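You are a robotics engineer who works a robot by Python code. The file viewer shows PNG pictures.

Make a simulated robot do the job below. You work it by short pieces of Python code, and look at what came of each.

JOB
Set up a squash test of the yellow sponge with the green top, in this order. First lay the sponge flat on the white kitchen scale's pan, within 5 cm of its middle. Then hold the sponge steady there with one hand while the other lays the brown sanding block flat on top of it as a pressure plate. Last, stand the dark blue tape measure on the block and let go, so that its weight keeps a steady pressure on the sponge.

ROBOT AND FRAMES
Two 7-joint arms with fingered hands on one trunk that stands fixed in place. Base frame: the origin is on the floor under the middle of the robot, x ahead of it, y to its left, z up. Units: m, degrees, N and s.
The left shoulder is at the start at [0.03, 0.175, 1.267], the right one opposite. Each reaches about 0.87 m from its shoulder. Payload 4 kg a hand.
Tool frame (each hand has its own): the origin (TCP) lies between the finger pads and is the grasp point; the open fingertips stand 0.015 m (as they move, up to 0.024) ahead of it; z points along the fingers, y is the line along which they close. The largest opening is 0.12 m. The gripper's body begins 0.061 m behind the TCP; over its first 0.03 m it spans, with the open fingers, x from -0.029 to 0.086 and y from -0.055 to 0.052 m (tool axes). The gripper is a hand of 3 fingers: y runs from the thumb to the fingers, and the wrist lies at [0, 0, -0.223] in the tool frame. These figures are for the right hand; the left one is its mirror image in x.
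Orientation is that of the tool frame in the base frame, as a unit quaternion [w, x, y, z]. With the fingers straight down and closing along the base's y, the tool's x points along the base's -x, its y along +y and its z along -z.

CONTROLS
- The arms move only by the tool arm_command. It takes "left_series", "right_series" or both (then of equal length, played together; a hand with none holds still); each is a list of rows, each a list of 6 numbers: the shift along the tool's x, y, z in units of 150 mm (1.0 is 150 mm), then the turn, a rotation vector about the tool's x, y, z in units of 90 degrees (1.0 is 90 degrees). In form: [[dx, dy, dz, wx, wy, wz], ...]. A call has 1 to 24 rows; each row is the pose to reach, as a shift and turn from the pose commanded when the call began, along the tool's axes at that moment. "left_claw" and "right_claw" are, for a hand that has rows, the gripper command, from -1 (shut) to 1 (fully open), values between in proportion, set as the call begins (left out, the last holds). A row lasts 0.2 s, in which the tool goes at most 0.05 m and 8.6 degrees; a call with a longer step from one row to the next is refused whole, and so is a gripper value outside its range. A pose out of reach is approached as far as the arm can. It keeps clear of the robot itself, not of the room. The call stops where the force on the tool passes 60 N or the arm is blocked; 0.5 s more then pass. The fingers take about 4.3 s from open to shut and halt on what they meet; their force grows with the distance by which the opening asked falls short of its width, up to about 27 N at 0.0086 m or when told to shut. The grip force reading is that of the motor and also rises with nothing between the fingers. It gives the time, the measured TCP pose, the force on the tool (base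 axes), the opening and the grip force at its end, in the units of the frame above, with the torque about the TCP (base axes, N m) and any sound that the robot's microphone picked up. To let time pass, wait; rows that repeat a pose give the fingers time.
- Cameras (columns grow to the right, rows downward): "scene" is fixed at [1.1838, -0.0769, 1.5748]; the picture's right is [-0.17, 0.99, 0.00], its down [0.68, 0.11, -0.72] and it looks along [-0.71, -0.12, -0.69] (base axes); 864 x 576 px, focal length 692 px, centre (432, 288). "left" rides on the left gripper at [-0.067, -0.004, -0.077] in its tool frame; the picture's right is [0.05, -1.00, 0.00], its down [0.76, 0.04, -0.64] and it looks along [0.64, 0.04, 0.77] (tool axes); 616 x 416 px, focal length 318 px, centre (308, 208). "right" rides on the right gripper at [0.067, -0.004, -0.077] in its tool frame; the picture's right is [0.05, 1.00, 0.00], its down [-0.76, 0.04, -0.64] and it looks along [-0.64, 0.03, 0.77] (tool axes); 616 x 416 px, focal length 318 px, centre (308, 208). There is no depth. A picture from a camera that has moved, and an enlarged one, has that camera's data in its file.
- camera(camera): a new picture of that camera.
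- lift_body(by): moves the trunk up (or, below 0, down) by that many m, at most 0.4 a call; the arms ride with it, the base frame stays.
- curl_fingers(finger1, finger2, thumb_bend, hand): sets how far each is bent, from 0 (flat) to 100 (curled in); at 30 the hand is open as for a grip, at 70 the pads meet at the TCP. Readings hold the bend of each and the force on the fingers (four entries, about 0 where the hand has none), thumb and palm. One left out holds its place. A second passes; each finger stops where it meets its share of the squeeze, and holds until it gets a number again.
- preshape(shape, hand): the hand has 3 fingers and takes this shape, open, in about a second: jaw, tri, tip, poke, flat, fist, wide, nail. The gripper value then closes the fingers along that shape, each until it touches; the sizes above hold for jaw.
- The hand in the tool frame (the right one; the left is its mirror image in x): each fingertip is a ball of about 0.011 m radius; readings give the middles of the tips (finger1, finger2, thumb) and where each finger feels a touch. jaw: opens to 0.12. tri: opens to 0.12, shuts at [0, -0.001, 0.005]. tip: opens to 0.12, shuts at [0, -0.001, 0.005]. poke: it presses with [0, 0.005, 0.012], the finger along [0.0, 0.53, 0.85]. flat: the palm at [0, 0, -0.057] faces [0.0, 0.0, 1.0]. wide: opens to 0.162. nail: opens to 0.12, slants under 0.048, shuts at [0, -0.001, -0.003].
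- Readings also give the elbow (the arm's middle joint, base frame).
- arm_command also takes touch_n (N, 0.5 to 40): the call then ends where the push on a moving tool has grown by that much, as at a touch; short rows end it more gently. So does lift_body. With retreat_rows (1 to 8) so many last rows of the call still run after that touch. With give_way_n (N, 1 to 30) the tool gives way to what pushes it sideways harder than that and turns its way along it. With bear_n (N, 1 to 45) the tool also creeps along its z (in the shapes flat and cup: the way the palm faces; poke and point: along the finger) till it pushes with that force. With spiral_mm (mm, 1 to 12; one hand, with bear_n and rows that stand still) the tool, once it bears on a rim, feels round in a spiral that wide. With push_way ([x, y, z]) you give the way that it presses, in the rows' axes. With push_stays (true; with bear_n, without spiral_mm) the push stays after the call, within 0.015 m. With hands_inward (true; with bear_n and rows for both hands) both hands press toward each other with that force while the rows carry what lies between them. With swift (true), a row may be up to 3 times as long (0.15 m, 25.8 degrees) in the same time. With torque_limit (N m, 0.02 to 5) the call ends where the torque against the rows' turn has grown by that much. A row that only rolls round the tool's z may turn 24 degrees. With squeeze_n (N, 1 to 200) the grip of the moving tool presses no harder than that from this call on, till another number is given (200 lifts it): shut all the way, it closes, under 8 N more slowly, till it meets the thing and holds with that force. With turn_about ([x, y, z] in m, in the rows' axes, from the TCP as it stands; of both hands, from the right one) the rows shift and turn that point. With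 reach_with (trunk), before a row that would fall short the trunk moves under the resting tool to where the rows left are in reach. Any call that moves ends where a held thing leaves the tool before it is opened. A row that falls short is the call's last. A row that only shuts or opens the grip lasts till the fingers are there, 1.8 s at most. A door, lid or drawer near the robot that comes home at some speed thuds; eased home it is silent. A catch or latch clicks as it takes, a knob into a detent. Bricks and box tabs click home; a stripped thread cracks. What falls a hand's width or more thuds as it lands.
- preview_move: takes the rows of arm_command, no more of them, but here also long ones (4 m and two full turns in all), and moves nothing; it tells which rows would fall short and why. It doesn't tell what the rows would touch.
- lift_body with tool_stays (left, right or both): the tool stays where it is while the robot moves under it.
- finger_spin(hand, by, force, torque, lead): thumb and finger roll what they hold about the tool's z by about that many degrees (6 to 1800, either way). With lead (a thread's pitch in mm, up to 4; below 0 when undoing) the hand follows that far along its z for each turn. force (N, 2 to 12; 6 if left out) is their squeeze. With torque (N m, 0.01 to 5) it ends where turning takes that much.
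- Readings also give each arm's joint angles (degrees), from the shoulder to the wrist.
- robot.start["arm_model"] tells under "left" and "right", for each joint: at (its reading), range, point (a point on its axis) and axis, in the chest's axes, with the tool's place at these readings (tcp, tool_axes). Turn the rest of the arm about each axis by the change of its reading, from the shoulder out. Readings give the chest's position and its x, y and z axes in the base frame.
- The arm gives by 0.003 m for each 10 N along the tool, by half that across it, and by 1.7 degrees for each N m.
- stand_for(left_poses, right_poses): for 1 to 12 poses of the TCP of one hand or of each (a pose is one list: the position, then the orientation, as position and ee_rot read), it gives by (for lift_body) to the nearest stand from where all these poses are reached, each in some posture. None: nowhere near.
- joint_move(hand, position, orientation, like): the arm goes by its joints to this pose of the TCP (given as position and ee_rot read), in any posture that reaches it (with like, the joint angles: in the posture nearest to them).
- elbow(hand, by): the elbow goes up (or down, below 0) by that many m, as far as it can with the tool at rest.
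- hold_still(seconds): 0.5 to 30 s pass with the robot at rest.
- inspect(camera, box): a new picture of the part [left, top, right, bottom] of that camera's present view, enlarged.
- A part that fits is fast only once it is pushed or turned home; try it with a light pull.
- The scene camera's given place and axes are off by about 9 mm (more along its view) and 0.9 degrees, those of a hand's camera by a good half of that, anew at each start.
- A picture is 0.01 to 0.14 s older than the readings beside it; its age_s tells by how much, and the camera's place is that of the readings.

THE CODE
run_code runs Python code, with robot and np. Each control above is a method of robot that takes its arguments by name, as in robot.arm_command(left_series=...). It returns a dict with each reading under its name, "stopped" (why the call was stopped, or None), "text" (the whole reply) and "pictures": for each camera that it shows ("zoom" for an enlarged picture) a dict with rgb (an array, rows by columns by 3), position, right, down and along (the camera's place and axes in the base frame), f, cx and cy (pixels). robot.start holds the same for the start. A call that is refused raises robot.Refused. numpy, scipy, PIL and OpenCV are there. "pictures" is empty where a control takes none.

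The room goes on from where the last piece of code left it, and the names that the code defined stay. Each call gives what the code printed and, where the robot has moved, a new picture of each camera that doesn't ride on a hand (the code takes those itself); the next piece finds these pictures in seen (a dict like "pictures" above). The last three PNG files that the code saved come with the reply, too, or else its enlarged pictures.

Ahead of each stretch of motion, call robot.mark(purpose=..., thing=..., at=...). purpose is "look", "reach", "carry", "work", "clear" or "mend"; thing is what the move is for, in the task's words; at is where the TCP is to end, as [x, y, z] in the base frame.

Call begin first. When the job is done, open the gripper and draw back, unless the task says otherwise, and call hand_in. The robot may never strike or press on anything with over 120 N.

Request:
begin()

```text
The code runs in /workdir/runs/start0.
clock: 0.0
left_position: [0.4924, 0.0305, 1.2134]
left_ee_rot: [0.0, 0.0, 1.0, 0.0]
left_wrist_force: [1.1, -0.1, -0.2]
left_torque: [-0.01, -0.03, 0.02]
left_opening: 0.1199
left_gripper_force: 0.1
left_shape: jaw
left_bend: [30.0, 30.0, 30.0]
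left_finger forces: [0.0, 0.0, 0.0, 0.1, 0.1, 0.1]
left_fingertips: [[-0.0153, 0.071, 0.0053], [0.0155, 0.0708, 0.0053], [-0.0005, -0.0722, 0.0028]]
left_joint angles: [-33.4, 36.7, -15.6, 87.5, -10.6, 64.2, 115.4]
left_elbow: [0.228, 0.1476, 1.5372]
right_position: [0.5303, -0.3639, 1.1605]
right_ee_rot: [0.001, 0.0, 1.0, 0.0]
right_wrist_force: [-0.5, 0.4, 0.7]
right_torque: [-0.01, 0.0, -0.01]
right_opening: 0.1199
right_gripper_force: 0.1
right_shape: jaw
right_bend: [30.0, 30.0, 30.0]
right_finger forces: [0.0, 0.1, 0.0, 0.1, 0.0, 0.0]
right_fingertips: [[0.0149, 0.0692, 0.0058], [-0.0147, 0.0693, 0.0053], [0.0004, -0.0718, 0.0028]]
right_joint angles: [5.8, 35.4, -15.3, 76.8, -11.5, 62.8, -103.2]
right_elbow: [0.2495, -0.2881, 1.491]
trunk travel left (down, up): [-0.329, 0.211]
chest position: [0.0005, -0.0002, 1.2672]
chest axes: [[1.0, -0.0002, -0.0004], [0.0002, 1.0, 0.0], [0.0004, 0.0, 1.0]]
at 0 s; pictures: scene
```

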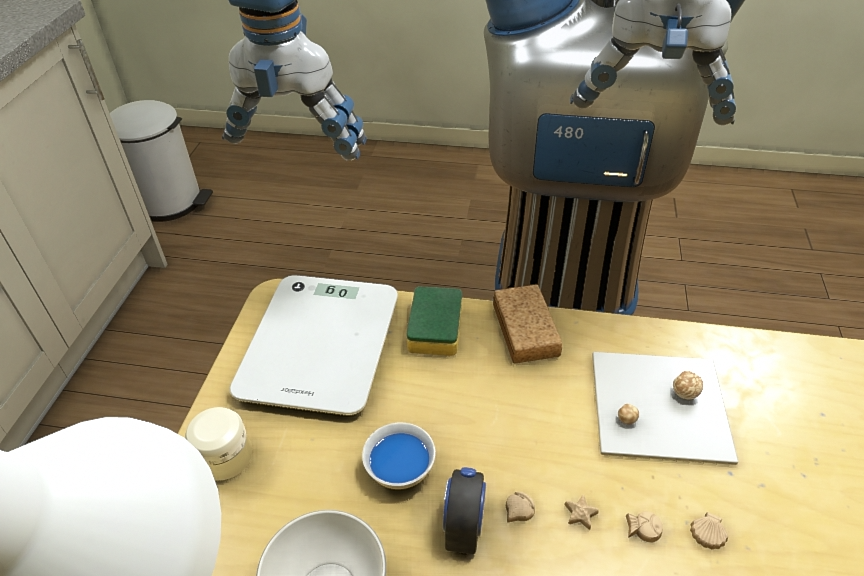

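```python
from PIL import Image
import json
print(robot.start.keys())
S=robot.start['pictures']['scene']
print({k:v for k,v in S.items() if k!='rgb'})
print(robot.start['arm_model'])
def save(p,n): Image.fromarray(np.asarray(p['rgb']).astype(np.uint8)).save(n)
L0=robot.camera(camera='left')['pictures']['left']; R0=robot.camera(camera='right')['pictures']['right']
save(L0,'L0.png'); save(R0,'R0.png')
z=robot.inspect(camera='scene',box=[200,250,600,576])['pictures']['zoom']; save(z,'z.png')
for p in (L0,R0,z): print({k:v for k,v in p.items() if k!='rgb'}, p['rgb'].shape)
```

```text
dict_keys(['stopped', 'text', 'clock', 'left_position', 'left_ee_rot', 'left_wrist_force', 'left_torque', 'left_opening', 'left_gripper_force', 'left_shape', 'left_bend', 'left_finger forces', 'left_fingertips', 'left_joint angles', 'left_elbow', 'right_position', 'right_ee_rot', 'right_wrist_force', 'right_torque', 'right_opening', 'right_gripper_force', 'right_shape', 'right_bend', 'right_finger forces', 'right_fingertips', 'right_joint angles', 'right_elbow', 'trunk travel left (down, up)', 'chest position', 'chest axes', 'pictures', 'arm_model'])
{'position': array([ 1.1838, -0.0769,  1.5748]), 'right': array([-0.1667,  0.986 ,  0.    ]), 'down': array([ 0.6793,  0.1149, -0.7249]), 'along': array([-0.7147, -0.1209, -0.6889]), 'f': 691.9, 'cx': 432.0, 'cy': 288.0, 'age_s': 0.073}
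{'left': {'at': [-33.38, 36.71, -15.61, 87.54, -10.59, 64.22, 115.41], 'range': [[-129.0, 129.0], [-84.0, 118.0], [-147.0, 147.0], [2.0, 147.0], [-164.0, 164.0], [-115.0, 115.0], [-172.0, 172.0]], 'point': [[0.0295, 0.1202, -0.1501], [0.0295, 0.175, 0.0002], [0.0793, 0.1716, 0.0867], [0.224, 0.1498, 0.2714], [0.3207, 0.1112, 0.2606], [0.4907, 0.0305, 0.1699], [0.4907, 0.0305, 0.0999]], 'axis': [[-0.0004, 0.3429, 0.9394], [0.5503, 0.7844, -0.2861], [-0.4988, 0.034, -0.866], [0.3498, 0.9221, -0.1653], [-0.8136, 0.3865, 0.4343], [0.4292, 0.9032, 0.0003], [-0.0007, 0.0, 1.0]], 'slides': [False, False, False, False, False, False, False], 'tcp': [0.4908, 0.0305, -0.0527], 'tool_axes': [[-1.0, 0.0001, -0.0007], [0.0001, 1.0, 0.0], [0.0007, 0.0, -1.0]]}, 'right': {'at': [5.83, 35.45, -15.34, 76.85, -11.5, 62.84, -103.18], 'range': [[-129.0, 129.0], [-84.0, 118.0], [-147.0, 147.0], [2.0, 147.0], [-164.0, 164.0], [-115.0, 115.0], [-172.0, 172.0]], 'point': [[0.0295, -0.1201, -0.1501], [0.0295, -0.175, 0.0002], [0.087, -0.2084, 0.0746], [0.2485, -0.291, 0.2251], [0.3477, -0.3217, 0.2117], [0.5287, -0.3641, 0.1164], [0.5288, -0.3641, 0.0464]], 'axis': [[0.0004, 0.3429, -0.9394], [0.1014, 0.9345, 0.3412], [0.5766, -0.3347, 0.7453], [0.3122, 0.9333, 0.1775], [0.8664, -0.2031, -0.4562], [0.2283, 0.9736, 0.0001], [0.0005, 0.0, -1.0]], 'slides': [False, False, False, False, False, False, False], 'tcp': [0.5288, -0.3641, -0.1062], 'tool_axes': [[-1.0, 0.0002, -0.0005], [0.0002, 1.0, 0.0], [0.0005, 0.0, -1.0]]}}
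{'position': array([0.5599, 0.0276, 1.2889]), 'right': array([-0.0543, -0.9985, -0.    ]), 'down': array([-0.7644,  0.0416,  0.6434]), 'along': array([-0.6424,  0.0349, -0.7656]), 'f': 318.4, 'cx': 308.0, 'cy': 208.0, 'age_s': 0.087} (416, 616, 3)
{'position': array([ 0.4619, -0.3686,  1.2385]), 'right': array([-5.370e-02,  9.986e-01, -8.000e-04]), 'down': array([0.7648, 0.0416, 0.6429]), 'along': array([ 0.6419,  0.0339, -0.766 ]), 'f': 318.4, 'cx': 308.0, 'cy': 208.0, 'age_s': 0.073} (416, 616, 3)
{'position': array([ 1.1838, -0.0769,  1.5748]), 'right': array([-0.1667,  0.986 ,  0.    ]), 'down': array([ 0.6793,  0.1149, -0.7249]), 'along': array([-0.7147, -0.1209, -0.6889]), 'f': 1222.5, 'cx': 488.5, 'cy': 67.1, 'age_s': 0.073} (576, 864, 3)
at 0 s; pictures: L0.png, R0.png, z.png
```

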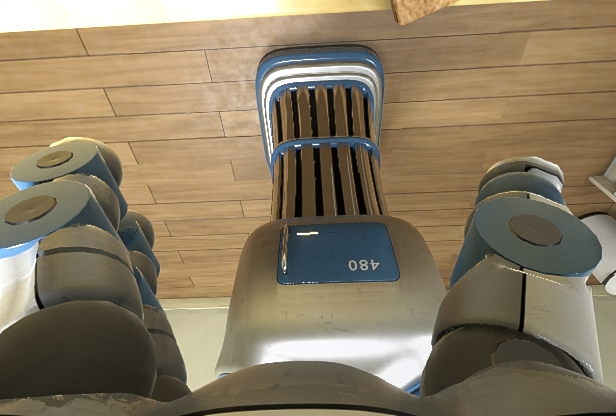

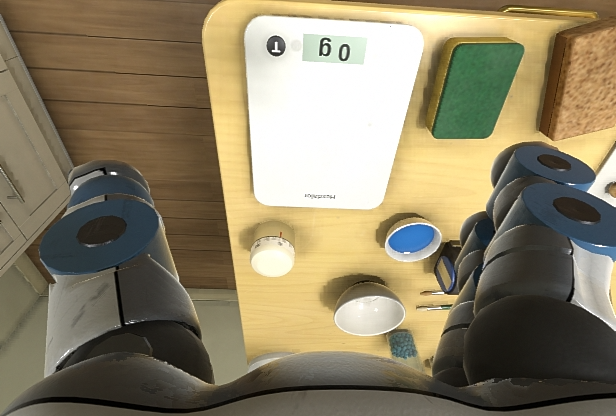

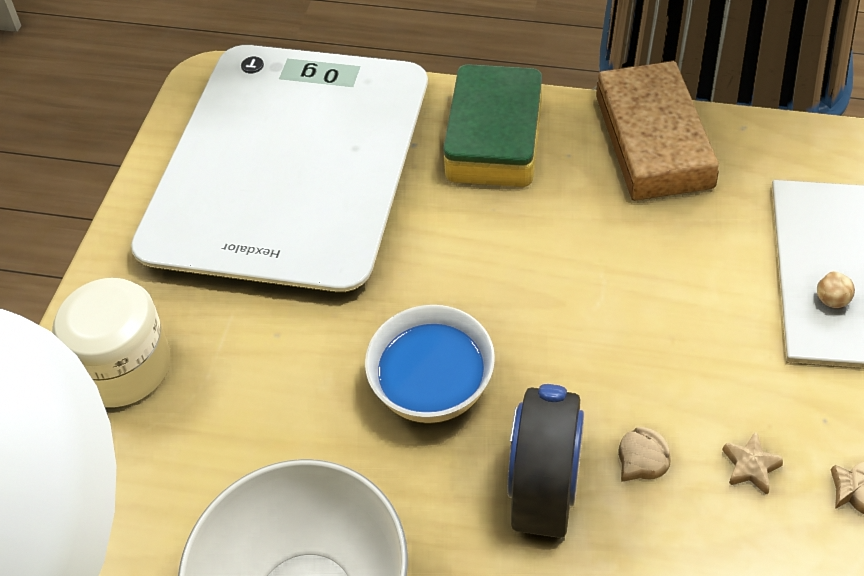

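```python
def zoom(cam,box,n):
    z=robot.inspect(camera=cam,box=box)['pictures']['zoom']; save(z,n); return z
zs1=zoom('scene',[390,265,585,395],'a.png')
zr1=zoom('right',[400,0,616,146],'b.png')
zs2=zoom('scene',[390,450,579,576],'c.png')
for p in (zs1,zr1,zs2): print({k:v for k,v in p.items() if k!='rgb'}, p['rgb'].shape)
```

```text
{'position': array([ 1.1838, -0.0769,  1.5748]), 'right': array([-0.1667,  0.986 ,  0.    ]), 'down': array([ 0.6793,  0.1149, -0.7249]), 'along': array([-0.7147, -0.1209, -0.6889]), 'f': 3065.7, 'cx': 186.1, 'cy': 101.9, 'age_s': 0.073} (576, 864, 3)
{'position': array([ 0.4619, -0.3686,  1.2385]), 'right': array([-5.370e-02,  9.986e-01, -8.000e-04]), 'down': array([0.7648, 0.0416, 0.6429]), 'along': array([ 0.6419,  0.0339, -0.766 ]), 'f': 907.2, 'cx': -261.6, 'cy': 592.7, 'age_s': 0.073} (416, 616, 3)
{'position': array([ 1.1838, -0.0769,  1.5748]), 'right': array([-0.1667,  0.986 ,  0.    ]), 'down': array([ 0.6793,  0.1149, -0.7249]), 'along': array([-0.7147, -0.1209, -0.6889]), 'f': 3163.0, 'cx': 192.0, 'cy': -740.6, 'age_s': 0.073} (576, 864, 3)
at 0 s; pictures: a.png, b.png, c.png
```

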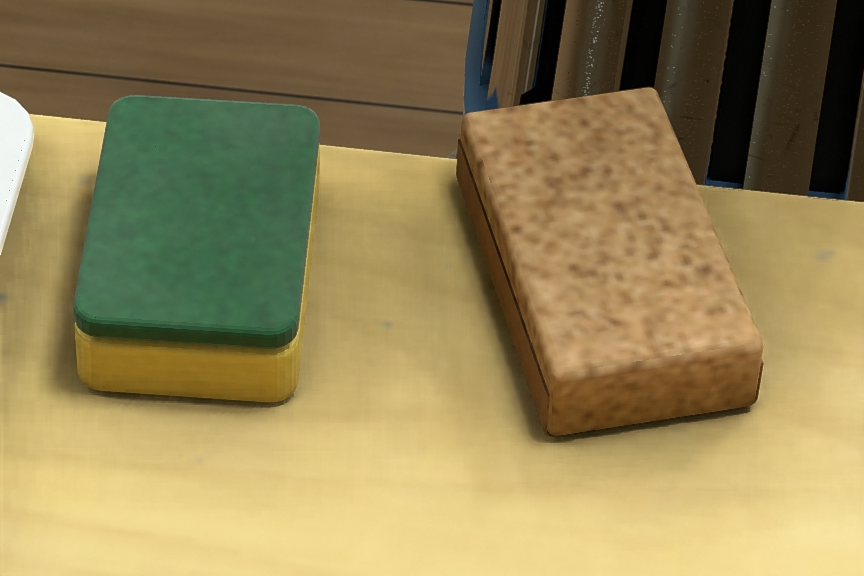

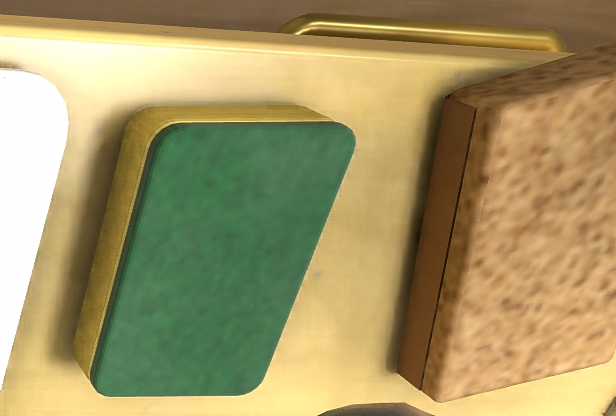

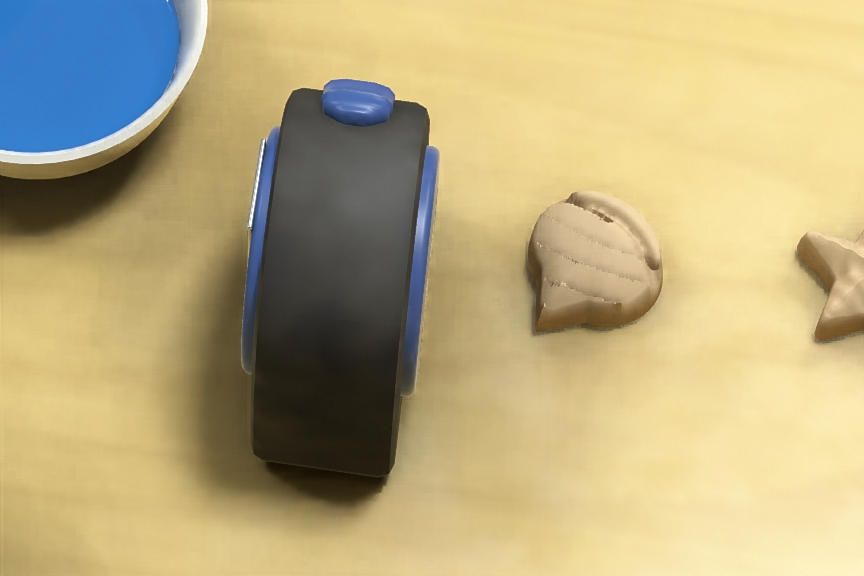

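```python
def ray(p,u,v):
    d=np.array(p['along'])+np.array(p['right'])*(u-p['cx'])/p['f']+np.array(p['down'])*(v-p['cy'])/p['f']
    return np.array(p['position']),d/np.linalg.norm(d)
def tri(*obs):
    A=np.zeros((3,3));b=np.zeros(3);rs=[ray(*o) for o in obs]
    for o,d in rs:
        M=np.eye(3)-np.outer(d,d);A+=M;b+=M@o
    x=np.linalg.solve(A,b)
    return x,[np.linalg.norm(np.cross(x-o,d)) for o,d in rs]
def onz(p,u,v,z):
    o,d=ray(p,u,v);return o+d*(z-o[2])/d[2]
def proj(p,X):
    d=np.array(X)-p['position'];zc=d@p['along']
    return np.array([p['cx']+p['f']*(d@p['right'])/zc,p['cy']+p['f']*(d@p['down'])/zc])
np.set_printoptions(precision=4,suppress=True)
print('sponge top')
for a,b in [((114,94),(164,124)),((323,106),(362,121)),((298,338),(256,396)),((72,319),(92,397))]:
    print(tri((zs1,*a),(zr1,*b)))
print('block')
for a,b in [((464,113),(490,110)),((556,382),(441,402)),((549,436),(397,371))]:
    print(tri((zs1,*a),(zr1,*b)))
print('T',tri((S,298.5,286.5),(R0,276,46)))
zs3=zoom('scene',[200,265,440,425],'a.png')
zr3=zoom('right',[180,0,500,216],'b.png')
zr4=zoom('right',[360,200,520,308],'c.png')
```

```text
sponge top
(array([ 0.5204, -0.2217,  0.9273]), [np.float64(0.010999193831326142), np.float64(0.010999193831326089)])
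(array([ 0.5161, -0.1578,  0.9259]), [np.float64(0.011892163587812182), np.float64(0.011892163587812166)])
(array([ 0.6114, -0.1523,  0.9275]), [np.float64(0.011639000824138336), np.float64(0.011639000824138344)])
(array([ 0.6143, -0.2165,  0.9292]), [np.float64(0.010856611213777777), np.float64(0.010856611213777748)])
block
(array([ 0.5109, -0.1155,  0.9229]), [np.float64(0.0130043774134656), np.float64(0.01300437741346567)])
(array([ 0.6127, -0.0775,  0.9234]), [np.float64(0.010509878337578916), np.float64(0.01050987833757893)])
(array([ 0.6118, -0.079 ,  0.8979]), [np.float64(0.01215164419004555), np.float64(0.012151644190045498)])
T (array([ 0.5338, -0.3841,  0.9201]), [np.float64(0.010456709906681993), np.float64(0.010456709906681988)])
at 0 s; pictures: a.png, b.png, c.png
```

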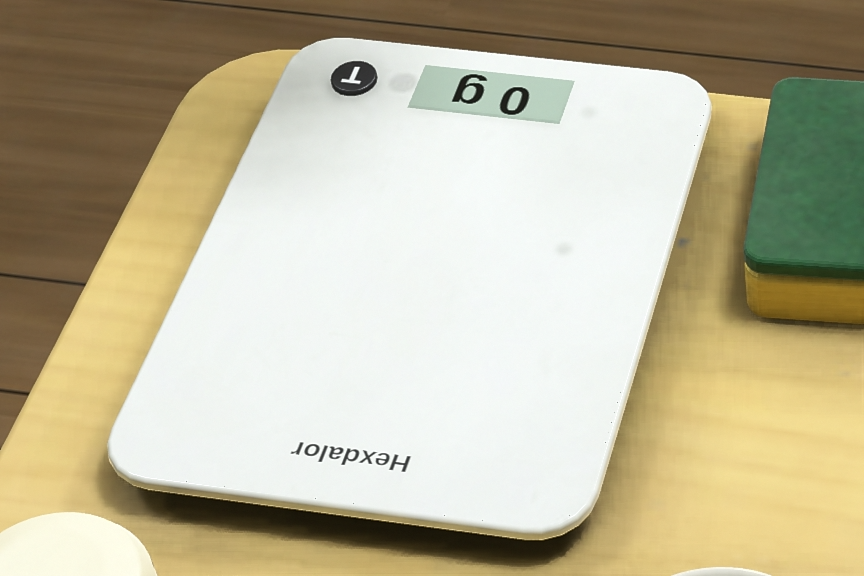

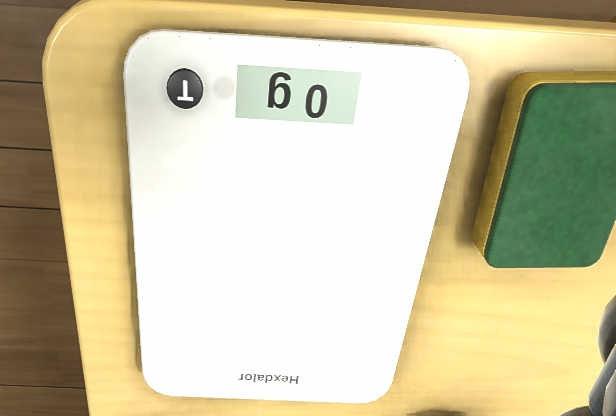

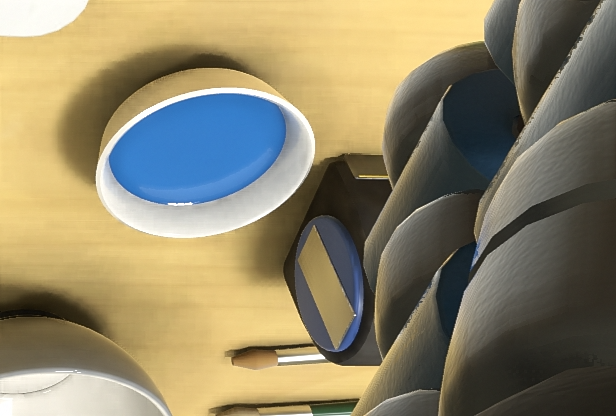

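```python
from scipy.spatial.transform import Rotation as Rot
from PIL import ImageDraw
def Rq(q): return Rot.from_quat([q[1],q[2],q[3],q[0]]).as_matrix()
def tips(r,h): return np.array(r[h+'_position'])+np.array(r[h+'_fingertips'])@Rq(r[h+'_ee_rot']).T
def overlay(p,pts,n,rad=0.011):
    im=Image.fromarray(np.asarray(p['rgb']).astype(np.uint8));d=ImageDraw.Draw(im)
    for X in pts:
        u,v=proj(p,X);r=rad*p['f']/((np.array(X)-p['position'])@p['along'])
        r=abs(r)
        d.ellipse([u-r,v-r,u+r,v+r],outline='red');d.point([u,v],fill='red')
        print(n,X,u,v,r)
    im.save(n)
st=robot.start
zh1=zoom('scene',[200,50,395,180],'a.png'); overlay(zh1,tips(st,'right'),'a.png')
zh2=zoom('scene',[555,10,750,140],'b.png'); overlay(zh2,tips(st,'left'),'b.png')
overlay(R0,tips(st,'right'),'c.png')
```

```text
a.png [ 0.5154 -0.2947  1.1547] 628.6592760171598 380.2434193631417 42.501001347225234
a.png [ 0.545  -0.2946  1.1552] 598.3075637220384 439.7090590959459 43.68763480723693
a.png [ 0.5299 -0.4357  1.1577] 87.61823387495394 351.283283956559 42.25595214921423
b.png [0.5077 0.1015 1.2081] 693.7459684329963 489.4504282349724 47.21349687160024
b.png [0.4769 0.1013 1.2081] 677.2277367202034 424.4586084674455 45.8004238182902
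b.png [ 0.4929 -0.0417  1.2106] 75.57062206040769 398.430953714833 45.54487835163107
c.png [ 0.5154 -0.2947  1.1547] 531.6438642156538 176.8296328151571 34.65391591251107
c.png [ 0.545  -0.2946  1.1552] 492.95755781054527 242.88035126796942 29.27386698730466
c.png [ 0.5299 -0.4357  1.1577] 90.35127643675631 199.59072747367202 33.91448305425779
at 0 s; pictures: a.png, b.png, c.png
```

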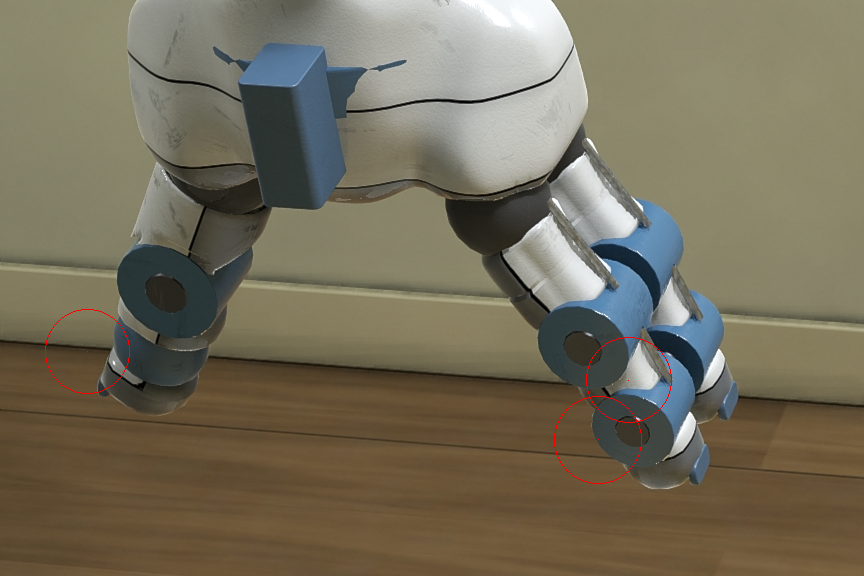

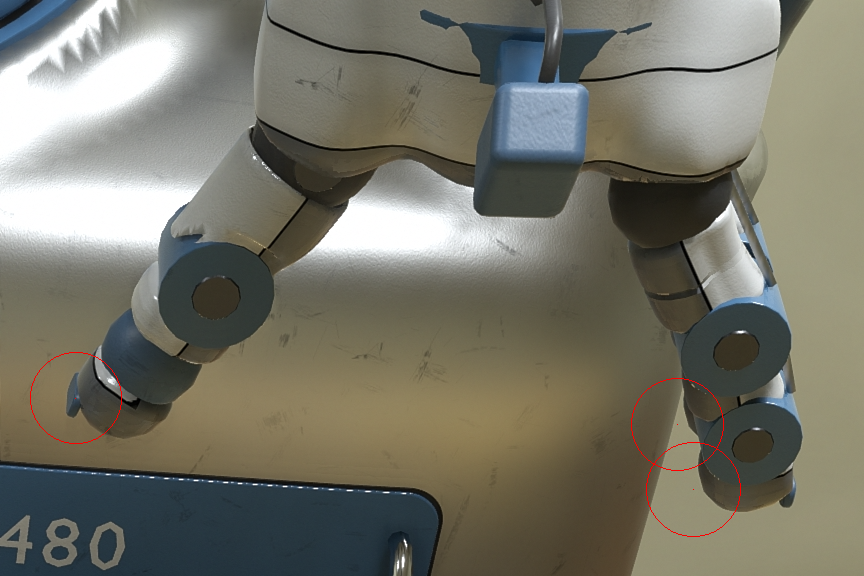

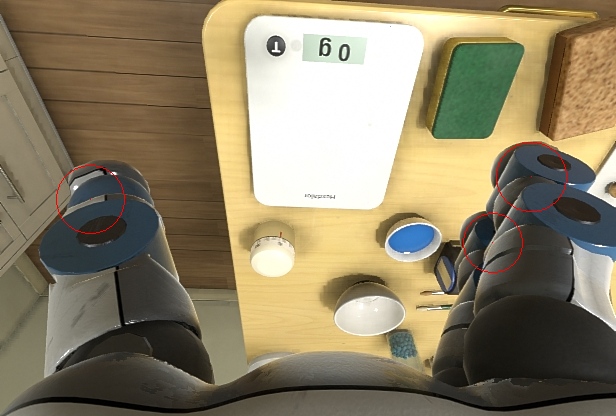

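```python
from scipy.optimize import least_squares
def corr(p,e):
    # e: translation and rotation in the camera's own axes
    M=np.stack([p['right'],p['down'],p['along']],1)
    q=dict(p);q['position']=p['position']+M@e[:3]
    M2=M@Rot.from_rotvec(e[3:]).as_matrix()
    q['right'],q['down'],q['along']=M2.T
    return q
# features: name -> list of (cam, picture, u, v, sigma px)
F={
'T':[('s',zs3,354,76,2),('r',zr3,185,89,1.5)],
'd1':[('s',zs3,425,65,2),('r',zr3,237,64.5,1.5)],
'd2':[('s',zs3,574.5,80.5,2),('r',zr3,361,72,1.5)],
'd3':[('s',zs3,560,123.5,2),('r',zr3,353.5,124.5,1.5)],
'd4':[('s',zs3,408,107,2),('r',zr3,235.5,118,1.5)],
'H':[('s',zs3,409.5,464,2),('r',zr3,298,380,1.5)],
'r':[('s',zs3,291,452,2),('r',zr3,239,379.5,1.5)],
'sp1':[('s',zs1,114,94,5),('r',zr1,164,124,4)],
'sp2':[('s',zs1,323,106,5),('r',zr1,362,121,4)],
'sp3':[('s',zs1,298,336,5),('r',zr1,256,396,4)],
'sp4':[('s',zs1,72,319,5),('r',zr1,92,397,4)],
'bl4':[('s',zs1,556,382,6),('r',zr1,441,402,4)],
'bl4b':[('s',zs1,548,435,4),('r',zr1,397,371,3)],
'bl4p':[('s',zs1,549,393,3),('r',zr1,421,389,3)],
'bl1p':[('s',zs1,459,139,3),('r',zr1,476,107,3)],
'bl1b':[('s',zs1,457,176,4),('r',zr1,447,97,3)],
}
K=[('s',zh1,150,372,8,tips(st,'right')[2]),('s',zh1,661,447,6,tips(st,'right')[1]),('s',zh1,691,385,8,tips(st,'right')[0]),
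('s',zh2,125,392,8,tips(st,'left')[2]),('s',zh2,746,466,6,tips(st,'left')[0]),
('r',R0,110,192,12,tips(st,'right')[2]),('r',R0,526,176,8,tips(st,'right')[0]),('r',R0,488,240,8,tips(st,'right')[1])]
planes=[['d1','d2','d3','d4','H','r'],['sp1','sp2','sp3','sp4'],['bl4p','bl1p'],['bl4b','bl1b']]
def bundle(F,K,planes,extra=None):
    names=list(F);ci={'s':0,'r':1,'l':2}
    X0=np.array([tri(*[(o[1],o[2],o[3]) for o in F[n]])[0] for n in names])
    def res(x):
        E=x[:18].reshape(3,6);X=dict(zip(names,x[18:].reshape(-1,3)));r=[]
        r+=list(E[0]/[.006,.006,.009,.010,.010,.010])
        for i in(1,2): r+=list(E[i]/[.0035,.0035,.005,.006,.006,.006])
        for n in names:
            for c,p,u,v,s in F[n]: r+=list((proj(corr(p,E[ci[c]]),X[n])-[u,v])/s)
        for c,p,u,v,s,P in K: r+=list((proj(corr(p,E[ci[c]]),P)-[u,v])/s)
        for pl in planes:
            zz=np.array([X[n][2] for n in pl]);r+=list((zz-zz.mean())/.0005)
        if extra: r+=extra(X)
        return np.array(r)
    s=least_squares(res,np.r_[np.zeros(18),X0.ravel()],x_scale=0.01)
    cov=np.linalg.inv(s.jac.T@s.jac);sd=np.sqrt(np.diag(cov))[18:].reshape(-1,3)
    E=s.x[:18].reshape(3,6);X=dict(zip(names,s.x[18:].reshape(-1,3)))
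    print('cost',2*s.cost,len(s.fun)-len(s.x));print(E)
    for n,d in zip(names,sd):print(n,X[n],d)
    return E,X,s
E,X,s=bundle(F,K,planes)
print(np.round(s.fun,1))
```

```text
cost 16.285921530514845 46
[[-0.005  -0.0001 -0.0066 -0.002  -0.015   0.0141]
 [-0.002   0.0013 -0.008   0.0026  0.0053  0.0022]
 [ 0.      0.     -0.     -0.     -0.     -0.    ]]
T [ 0.5339 -0.395   0.9202] [0.002  0.0016 0.0026]
d1 [ 0.5223 -0.3702  0.9186] [0.002  0.0016 0.0024]
d2 [ 0.5222 -0.3105  0.9186] [0.0019 0.0014 0.0023]
d3 [ 0.5461 -0.3102  0.9186] [0.0019 0.0014 0.0023]
d4 [ 0.5462 -0.3699  0.9187] [0.0019 0.0015 0.0023]
H [ 0.7106 -0.3201  0.9186] [0.0018 0.0015 0.0023]
r [ 0.712  -0.3605  0.9187] [0.0018 0.0016 0.0023]
sp1 [ 0.5204 -0.2309  0.9304] [0.0021 0.0015 0.0023]
sp2 [ 0.5164 -0.1676  0.9303] [0.0022 0.0015 0.0023]
sp3 [ 0.6116 -0.1612  0.9304] [0.0022 0.0015 0.0023]
sp4 [ 0.615  -0.2251  0.9305] [0.0021 0.0015 0.0023]
bl4 [ 0.6126 -0.0862  0.9264] [0.0023 0.0017 0.0029]
bl4b [ 0.6121 -0.0884  0.9014] [0.0022 0.0015 0.0027]
bl4p [ 0.6112 -0.089   0.9181] [0.0021 0.0013 0.0025]
bl1p [ 0.5124 -0.1251  0.9181] [0.0022 0.0013 0.0025]
bl1b [ 0.5125 -0.1248  0.9015] [0.0023 0.0014 0.0026]
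[-0.8 -0.  -0.7 -0.2 -1.5  1.4 -0.6  0.4 -1.6  0.4  0.9  0.4  0.   0.
 -0.  -0.  -0.  -0.   0.2 -0.  -0.2  0.   0.1 -0.1 -0.1  0.1 -0.1 -0.1
  0.1  0.  -0.  -0.   0.   0.   0.1  0.1 -0.1 -0.1 -0.1 -0.1  0.2  0.1
  0.3  0.1 -0.4 -0.1  0.  -0.1 -0.   0.1 -0.7 -0.1  0.5  0.2 -0.3  0.2
  0.4 -0.1  0.2  0.4 -0.2 -0.3  0.7 -0.5 -0.6  0.1 -0.3 -0.1  0.3  0.2
 -0.1  0.2  0.2 -0.1 -0.3  0.1  0.3  0.1 -0.   0.4  0.  -0.2  0.5 -0.7
 -0.2 -0.3 -0.4  0.1  0.3 -0.6  0.3  0.2 -0.1  0.5 -0.9 -0.  -0.5 -0.3
 -0.  -0.1 -0.   0.1 -0.1  0.1 -0.  -0.2  0.   0.2  0.1 -0.1 -0.1  0.1]
at 0 s; pictures: none, as the robot has not moved
```

```python
cs=lambda p:corr(p,E[0]); cr=lambda p:corr(p,E[1]); cl=lambda p:corr(p,E[2])
print('scale edges')
for uv in [(520,54),(325,506),(200,250),(655,305)]: print(onz(cs(zs3),*uv,0.9186))
for uv in [(300,37),(270,399),(133,220),(432,230)]: print(onz(cr(zr3),*uv,0.9186))
print('block top')
for uv in [(462,113),(656,86),(764,345),(556,382)]: print(onz(cs(zs1),*uv,0.9265))
print('block bottom')
for uv in [(548,437),(757,406),(457,176)]: print(onz(cs(zs1),*uv,0.90))
print('sponge bottom')
for uv in [(95,391),(280,404)]: print(onz(cs(zs1),*uv,0.90))
for uv in [(150,107),(300,106),(126,122),(75,350)]: print(onz(cr(zr1),*uv,0.90))
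print('tape')
for zz in (0.90,0.92,0.935,0.95,0.97):
    print(zz,[onz(cs(zs2),*uv,zz)[:2] for uv in [(255,458),(390,477),(292,90),(428,105),(248,255),(425,270)]])
print('bowl',tri((cs(S),399,454),(cr(zr4),205,162)))
print('timer',tri((cs(S),214,426),(cr(R0),272,262)))
print('table edge',[onz(cs(S),*uv,0.90) for uv in [(480,299),(860,337),(240,310),(185,425)]])
for uv in [(345,154),(383,155),(332,163),(284,268),(340,365)]: print(uv,onz(cr(zr4),*uv,0.90))
zt=zoom('right',[410,225,500,305],'a.png'); zt2=zoom('scene',[0,330,369,576],'b.png');zt3=zoom('right',[200,270,416,416],'c.png')
```

```text
scale edges
[ 0.5108 -0.3353  0.9186]
[ 0.7315 -0.3425  0.9186]
[ 0.6288 -0.4233  0.9186]
[ 0.6298 -0.2545  0.9186]
[ 0.5092 -0.3415  0.9186]
[ 0.728  -0.3379  0.9186]
[ 0.6027 -0.4245  0.9186]
[ 0.5996 -0.2564  0.9186]
block top
[ 0.5094 -0.1246  0.9265]
[ 0.4886 -0.0667  0.9265]
[ 0.5913 -0.0303  0.9265]
[ 0.614  -0.0873  0.9265]
block bottom
[ 0.6118 -0.0881  0.9   ]
[ 0.5911 -0.0295  0.9   ]
[ 0.5103 -0.125   0.9   ]
sponge bottom
[ 0.6143 -0.2202  0.9   ]
[ 0.6111 -0.166   0.9   ]
[ 0.5214 -0.2241  0.9   ]
[ 0.5183 -0.1726  0.9   ]
[ 0.5265 -0.2308  0.9   ]
[ 0.6104 -0.2238  0.9   ]
tape
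0.9 [array([ 0.8686, -0.1356]), array([ 0.8682, -0.1054]), array([ 0.7753, -0.141 ]), array([ 0.7743, -0.1078]), array([ 0.8203, -0.1448]), array([ 0.8176, -0.1035])]
0.92 [array([ 0.8781, -0.134 ]), array([ 0.8777, -0.1047]), array([ 0.7875, -0.1392]), array([ 0.7865, -0.107 ]), array([ 0.8311, -0.1429]), array([ 0.8285, -0.1028])]
0.935 [array([ 0.8852, -0.1328]), array([ 0.8848, -0.1041]), array([ 0.7966, -0.1379]), array([ 0.7956, -0.1064]), array([ 0.8393, -0.1415]), array([ 0.8367, -0.1023])]
0.95 [array([ 0.8922, -0.1316]), array([ 0.8919, -0.1036]), array([ 0.8058, -0.1365]), array([ 0.8048, -0.1058]), array([ 0.8474, -0.1401]), array([ 0.8449, -0.1018])]
0.97 [array([ 0.9017, -0.1299]), array([ 0.9013, -0.1029]), array([ 0.8179, -0.1348]), array([ 0.817, -0.105]), array([ 0.8583, -0.1382]), array([ 0.8559, -0.1012])]
bowl (array([ 0.7805, -0.2003,  0.9255]), [np.float64(0.0007023071710697888), np.float64(0.0007023071710698759)])
timer (array([ 0.7972, -0.4005,  0.9572]), [np.float64(0.0004256609434653539), np.float64(0.00042566094346548603)])
table edge [array([ 0.5017, -0.1443,  0.9   ]), array([0.499 , 0.3526, 0.9   ]), array([ 0.5723, -0.4706,  0.9   ]), array([ 0.7652, -0.4653,  0.9   ])]
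(345, 154) [ 0.7987 -0.1308  0.9   ]
(383, 155) [ 0.7985 -0.1153  0.9   ]
(332, 163) [ 0.804  -0.1343  0.9   ]
(284, 268) [ 0.8701 -0.1334  0.9   ]
(340, 365) [ 0.9396 -0.0845  0.9   ]
at 0 s; pictures: a.png, b.png, c.png
```

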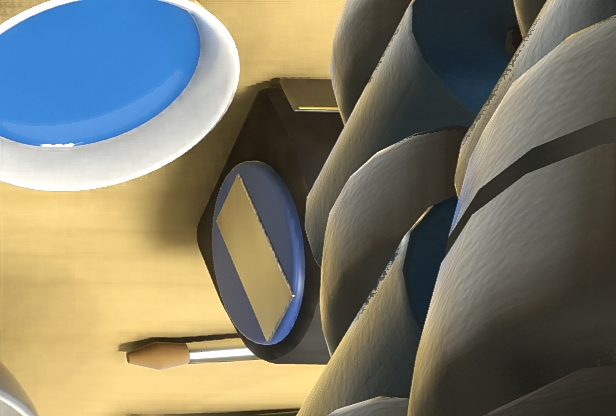

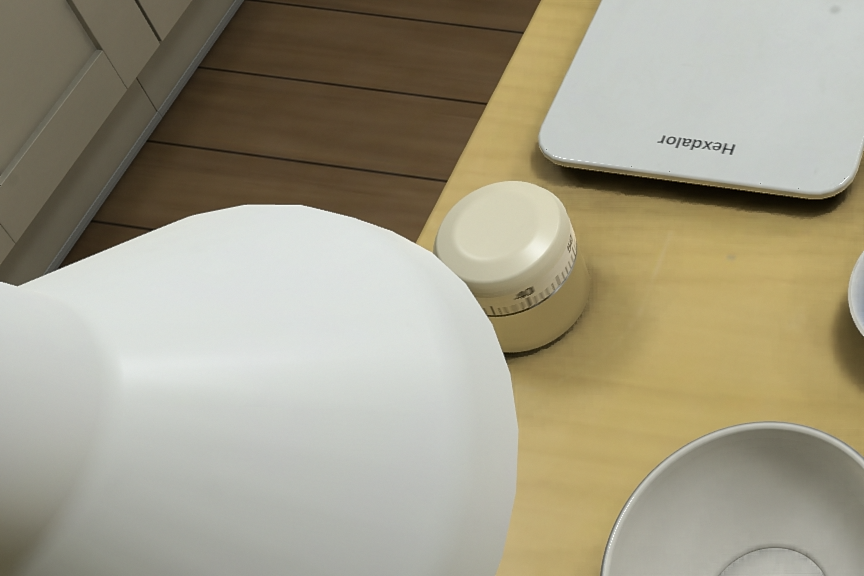

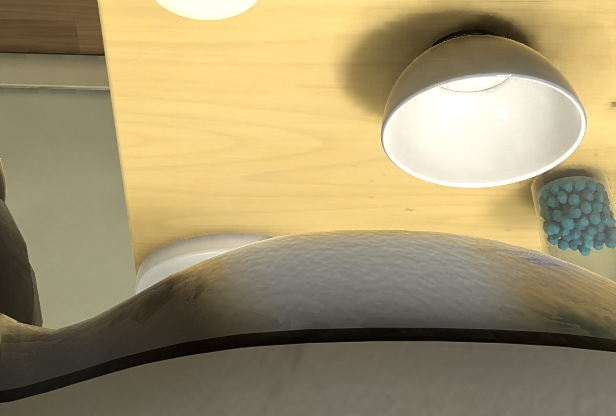

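```python
AM=robot.start['arm_model']
def fk(h,q):
    m=AM[h];T=np.eye(4);pts=[]
    for i in range(7):
        a=np.array(m['axis'][i]);p=np.array(m['point'][i]);pts.append((T@np.r_[p,1])[:3])
        R=Rot.from_rotvec(a/np.linalg.norm(a)*np.radians(q[i]-m['at'][i])).as_matrix()
        A=np.eye(4);A[:3,:3]=R;A[:3,3]=p-R@p;T=T@A
    return (T@np.r_[m['tcp'],1])[:3],T[:3,:3]@np.array(m['tool_axes']).T,np.array(pts)
for e in (2,10,20,30,40,50):
    q=list(AM['right']['at']);q[3]=e;P=fk('right',q)[2];print(e,np.linalg.norm(P[5]-P[1]))
def ori(h,yaw,tilt=0,roll=0):
    # camera side faces 'yaw'; fingers lean toward 'yaw' by tilt; roll about that horizontal direction
    R0_=np.diag([1.,-1,-1]) if h=='right' else np.diag([-1.,1,-1])
    return (Rot.from_euler('z',yaw,degrees=True)*Rot.from_euler('x',roll,degrees=True)*Rot.from_euler('y',-tilt,degrees=True)).as_matrix()@R0_
def quat(R):
    q=Rot.from_matrix(R).as_quat();return [float(q[3]),*map(float,q[:3])]
def pose(p,R): return [*map(float,p),*quat(R)]
RP=[pose([.566,-.196,.924],ori('right',93.7)),pose([.612,-.332,.943],ori('right',35)),pose([.56,-.074,.926],ori('right',19.6)),
pose([.618,-.34,.975],ori('right',-55)),pose([.63,-.357,1.01],ori('right',-55)),pose([.835,-.121,.945],ori('right',2,60)),pose([.612,-.332,1.02],ori('right',-55,60))]
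for p in RP: print(robot.stand_for(right_poses=[p])['text'])
LP=[pose([.595,-.307,.942],ori('left',-55,65))]
print(robot.stand_for(left_poses=LP)['text'])
print(robot.stand_for(right_poses=RP)['text'])
# hand geometry from scene view
pr=np.array(st['right_position']);Rr=Rq(st['right_ee_rot']);pl=np.array(st['left_position']);Rl=Rq(st['left_ee_rot'])
def intool(p,u,v,P,R,ax,val):
    o,d=ray(p,u,v);o=R.T@(o-P);d=R.T@d;return o+d*(val-o[ax])/d[ax]
print('right finger joints',[intool(cs(zh1),*uv,pr,Rr,0,-.028) for uv in [(582,348),(632,430)]],'base',intool(cs(zh1),497,205,pr,Rr,0,-.015),'thumb',intool(cs(zh1),166,293,pr,Rr,0,-.014))
print('left finger joints',[intool(cs(zh2),*uv,pl,Rl,0,-.028) for uv in [(736,350),(753,444)]],'base',intool(cs(zh2),668,190,pl,Rl,0,-.015),'thumb',intool(cs(zh2),216,297,pl,Rl,0,-.014),intool(cs(zh2),315,145,pl,Rl,0,0))
print('box',[intool(cs(zh1),u,v,pr,Rr,1,y) for u,v,y in [(238,84,-.008),(297,87,.008),(325,45,.008),(262,205,-.008),(318,209,.008),(346,170,.008)]])
print('lcam',[intool(cs(zh2),u,v,pl,Rl,1,y) for u,v,y in [(498,85,-.01),(588,85,.01),(492,160,-.01),(583,162,.01),(475,214,-.01),(562,216,.01)]])
```

```text
2 0.6410809543763392
10 0.6437668316026052
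20 0.6427204327616785
30 0.6367901981663724
40 0.626021477470893
50 0.6104966426447336
by: -0.1
by: -0.1
by: -0.1
by: -0.1
by: None
by: None
by: 0.0
by: -0.2
by: None
right finger joints [array([-0.028 ,  0.0569, -0.0296]), array([-0.028 ,  0.067 , -0.0073])] base [-0.015   0.0357 -0.0593] thumb [-0.014  -0.0559 -0.0281]
left finger joints [array([-0.028 ,  0.0577, -0.0301]), array([-0.028 ,  0.0672, -0.0076])] base [-0.015   0.0372 -0.0603] thumb [-0.014  -0.0559 -0.0285] [ 0.     -0.0383 -0.0597]
box [array([-0.0492, -0.008 , -0.1041]), array([-0.0537,  0.008 , -0.1066]), array([-0.0345,  0.008 , -0.1074]), array([-0.0499, -0.008 , -0.0747]), array([-0.0553,  0.008 , -0.0777]), array([-0.0358,  0.008 , -0.0773])]
lcam [array([-0.0553, -0.01  , -0.0985]), array([-0.0422,  0.01  , -0.094 ]), array([-0.0681, -0.01  , -0.0884]), array([-0.0565,  0.01  , -0.0838]), array([-0.0619, -0.01  , -0.0739]), array([-0.048 ,  0.01  , -0.0682])]
at 0 s; pictures: scene
```

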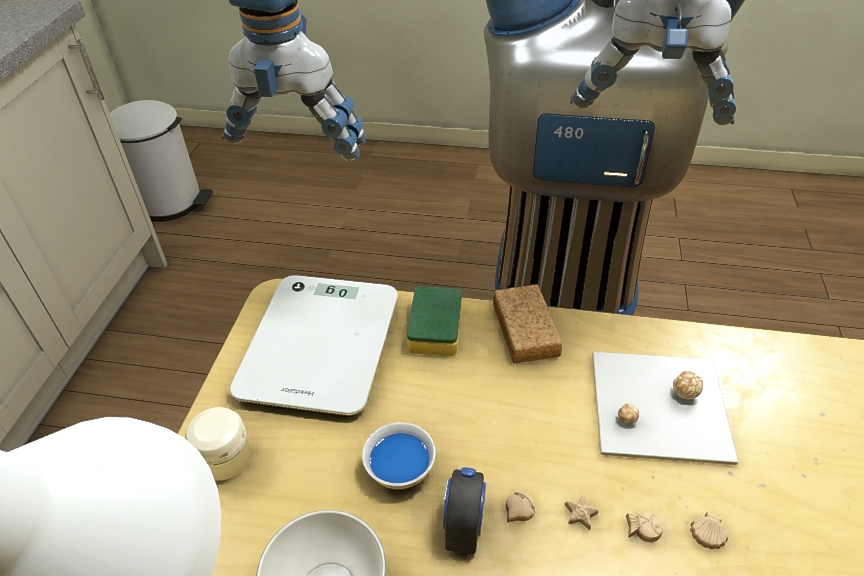

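```python
def row(p0,R0_,p,R):
    return [*map(float,R0_.T@(np.array(p)-p0)/0.15),*map(float,Rot.from_matrix(R0_.T@R).as_rotvec(degrees=True)/90)]
cur={'r':st}
def now(h): return np.array(cur['r'][h+'_position']),Rq(cur['r'][h+'_ee_rot'])
def prev(h,poses):
    p0,R0_=now(h)
    try: print(robot.preview_move(**{h+'_series':[row(p0,R0_,p,R) for p,R in poses]})['text'])
    except robot.Refused as e: print('refused',e)
seq=[([.566,-.196,.924],ori('right',93.7)),([.612,-.332,.943],ori('right',35)),([.56,-.074,.926],ori('right',19.6)),
([.63,-.357,1.01],ori('right',-55)),([.618,-.34,.975],ori('right',-55)),([.835,-.121,.945],ori('right',2,60)),([.612,-.332,1.02],ori('right',-55,60))]
for i in range(1,8): print(i);prev('right',seq[:i])
prev('left',[([.595,-.307,.942],ori('left',-55,65))])
for t in (60,65,70,75,80,85): print(t,robot.stand_for(right_poses=[pose([.835,-.121,.945],ori('right',2,t))])['text'])
```

```text
1
every row is in reach
right fingertips at the last pose, as now bent (base frame): [[0.633, -0.177, 0.919], [0.635, -0.207, 0.919], [0.493, -0.201, 0.921]]
2
every row is in reach
right fingertips at the last pose, as now bent (base frame): [[0.663, -0.381, 0.938], [0.638, -0.398, 0.938], [0.569, -0.273, 0.94]]
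3
every row is in reach
right fingertips at the last pose, as now bent (base frame): [[0.596, -0.135, 0.921], [0.568, -0.145, 0.921], [0.534, -0.006, 0.923]]
4
right hand would fall short: row 4 (row 4: joint 7 at its end (1 is at the shoulder); short by 0.033 m and 31.0 degrees; another posture of the arm reaches the last pose; with reach_with the robot looks for a place from which the rows are in reach)
right fingertips at the last pose, as now bent (base frame): [[0.58, -0.41, 1.005], [0.563, -0.385, 1.005], [0.688, -0.316, 1.007]]
5
right hand would fall short: row 4, 5 (row 4: joint 7 at its end (1 is at the shoulder); short by 0.033 m and 31.0 degrees; another posture of the arm reaches the last pose; with reach_with the robot looks for a place from which the rows are in reach)
right fingertips at the last pose, as now bent (base frame): [[0.568, -0.393, 0.97], [0.551, -0.368, 0.97], [0.676, -0.299, 0.972]]
6
right hand would fall short: row 4, 5, 6 (row 4: joint 7 at its end (1 is at the shoulder); short by 0.033 m and 31.0 degrees; the last pose is in reach with the trunk moved by -0.05 m; with reach_with the robot looks for a place from which the rows are in reach)
right fingertips at the last pose, as now bent (base frame): [[0.848, -0.191, 0.955], [0.833, -0.191, 0.929], [0.834, -0.049, 0.943]]
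7
right hand would fall short: row 4, 5, 6, 7 (row 4: joint 7 at its end (1 is at the shoulder); short by 0.033 m and 31.0 degrees; another posture of the arm reaches the last pose; with reach_with the robot looks for a place from which the rows are in reach)
right fingertips at the last pose, as now bent (base frame): [[0.56, -0.382, 1.031], [0.552, -0.37, 1.005], [0.671, -0.293, 1.018]]
every row is in reach
left fingertips at the last pose, as now bent (base frame): [[0.658, -0.275, 0.954], [0.651, -0.265, 0.927], [0.537, -0.351, 0.942]]
60 by: None
65 by: -0.2
70 by: -0.2
75 by: -0.2
80 by: -0.3
85 by: -0.3
at 0 s; pictures: scene
```

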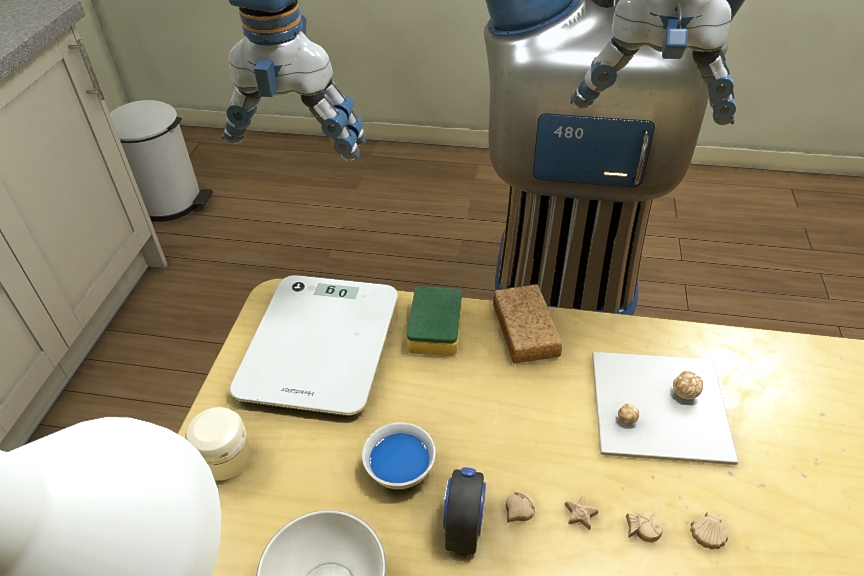

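```python
def rows_of(p0,R0_,poses):
    out=[];last=np.zeros(3)
    for p,R in poses:
        r=row(p0,R0_,p,R);w=np.array(r[3:]);n=np.linalg.norm(w)
        if n>1e-6:
            w2=w-4*w/n
            if np.linalg.norm(w2-last)<np.linalg.norm(w-last): w=w2
        last=w;out.append(r[:3]+list(map(float,w)))
    return out
def prev(h,poses):
    p0,R0_=now(h)
    try: print(robot.preview_move(**{h+'_series':rows_of(p0,R0_,poses)})['text'])
    except robot.Refused as e: print('refused',e)
for i in range(4,8): print(i);prev('right',seq[:i])
for t in (50,55,60,65): print(t);prev('right',seq[:3]+[([.835,-.121,.945],ori('right',2,t))])
```

```text
4
every row is in reach
right fingertips at the last pose, as now bent (base frame): [[0.58, -0.41, 1.005], [0.563, -0.385, 1.005], [0.688, -0.316, 1.007]]
5
every row is in reach
right fingertips at the last pose, as now bent (base frame): [[0.568, -0.393, 0.97], [0.551, -0.368, 0.97], [0.676, -0.299, 0.972]]
6
right hand would fall short: row 6 (row 6: the arm is stretched; short by 0.011 m and 3.0 degrees; the last pose is in reach with the trunk moved by -0.05 m; with reach_with the robot looks for a place from which the rows are in reach)
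right fingertips at the last pose, as now bent (base frame): [[0.848, -0.191, 0.955], [0.833, -0.191, 0.929], [0.834, -0.049, 0.943]]
7
right hand would fall short: row 6 (row 6: the arm is stretched; short by 0.011 m and 3.0 degrees; another posture of the arm reaches the last pose; with reach_with the robot looks for a place from which the rows are in reach)
right fingertips at the last pose, as now bent (base frame): [[0.56, -0.382, 1.031], [0.552, -0.37, 1.005], [0.671, -0.293, 1.018]]
50
right hand would fall short: row 4 (row 4: the arm is stretched; short by 0.025 m and 5.0 degrees; the last pose is in reach with the trunk moved by -0.1 m; with reach_with the robot looks for a place from which the rows are in reach)
right fingertips at the last pose, as now bent (base frame): [[0.85, -0.191, 0.953], [0.83, -0.191, 0.93], [0.834, -0.049, 0.943]]
55
right hand would fall short: row 4 (row 4: the arm is stretched; short by 0.013 m and 2.0 degrees; the last pose is in reach with the trunk moved by -0.05 m; with reach_with the robot looks for a place from which the rows are in reach)
right fingertips at the last pose, as now bent (base frame): [[0.849, -0.191, 0.954], [0.832, -0.191, 0.929], [0.834, -0.049, 0.943]]
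60
right hand would fall short: row 4 (row 4: the arm is stretched; short by 0.004 m and 1.0 degrees; the last pose is in reach with the trunk moved by -0.05 m; with reach_with the robot looks for a place from which the rows are in reach)
right fingertips at the last pose, as now bent (base frame): [[0.848, -0.191, 0.955], [0.833, -0.191, 0.929], [0.834, -0.049, 0.943]]
65
every row is in reach
right fingertips at the last pose, as now bent (base frame): [[0.847, -0.191, 0.956], [0.834, -0.191, 0.929], [0.834, -0.049, 0.943]]
at 0 s; pictures: scene
```

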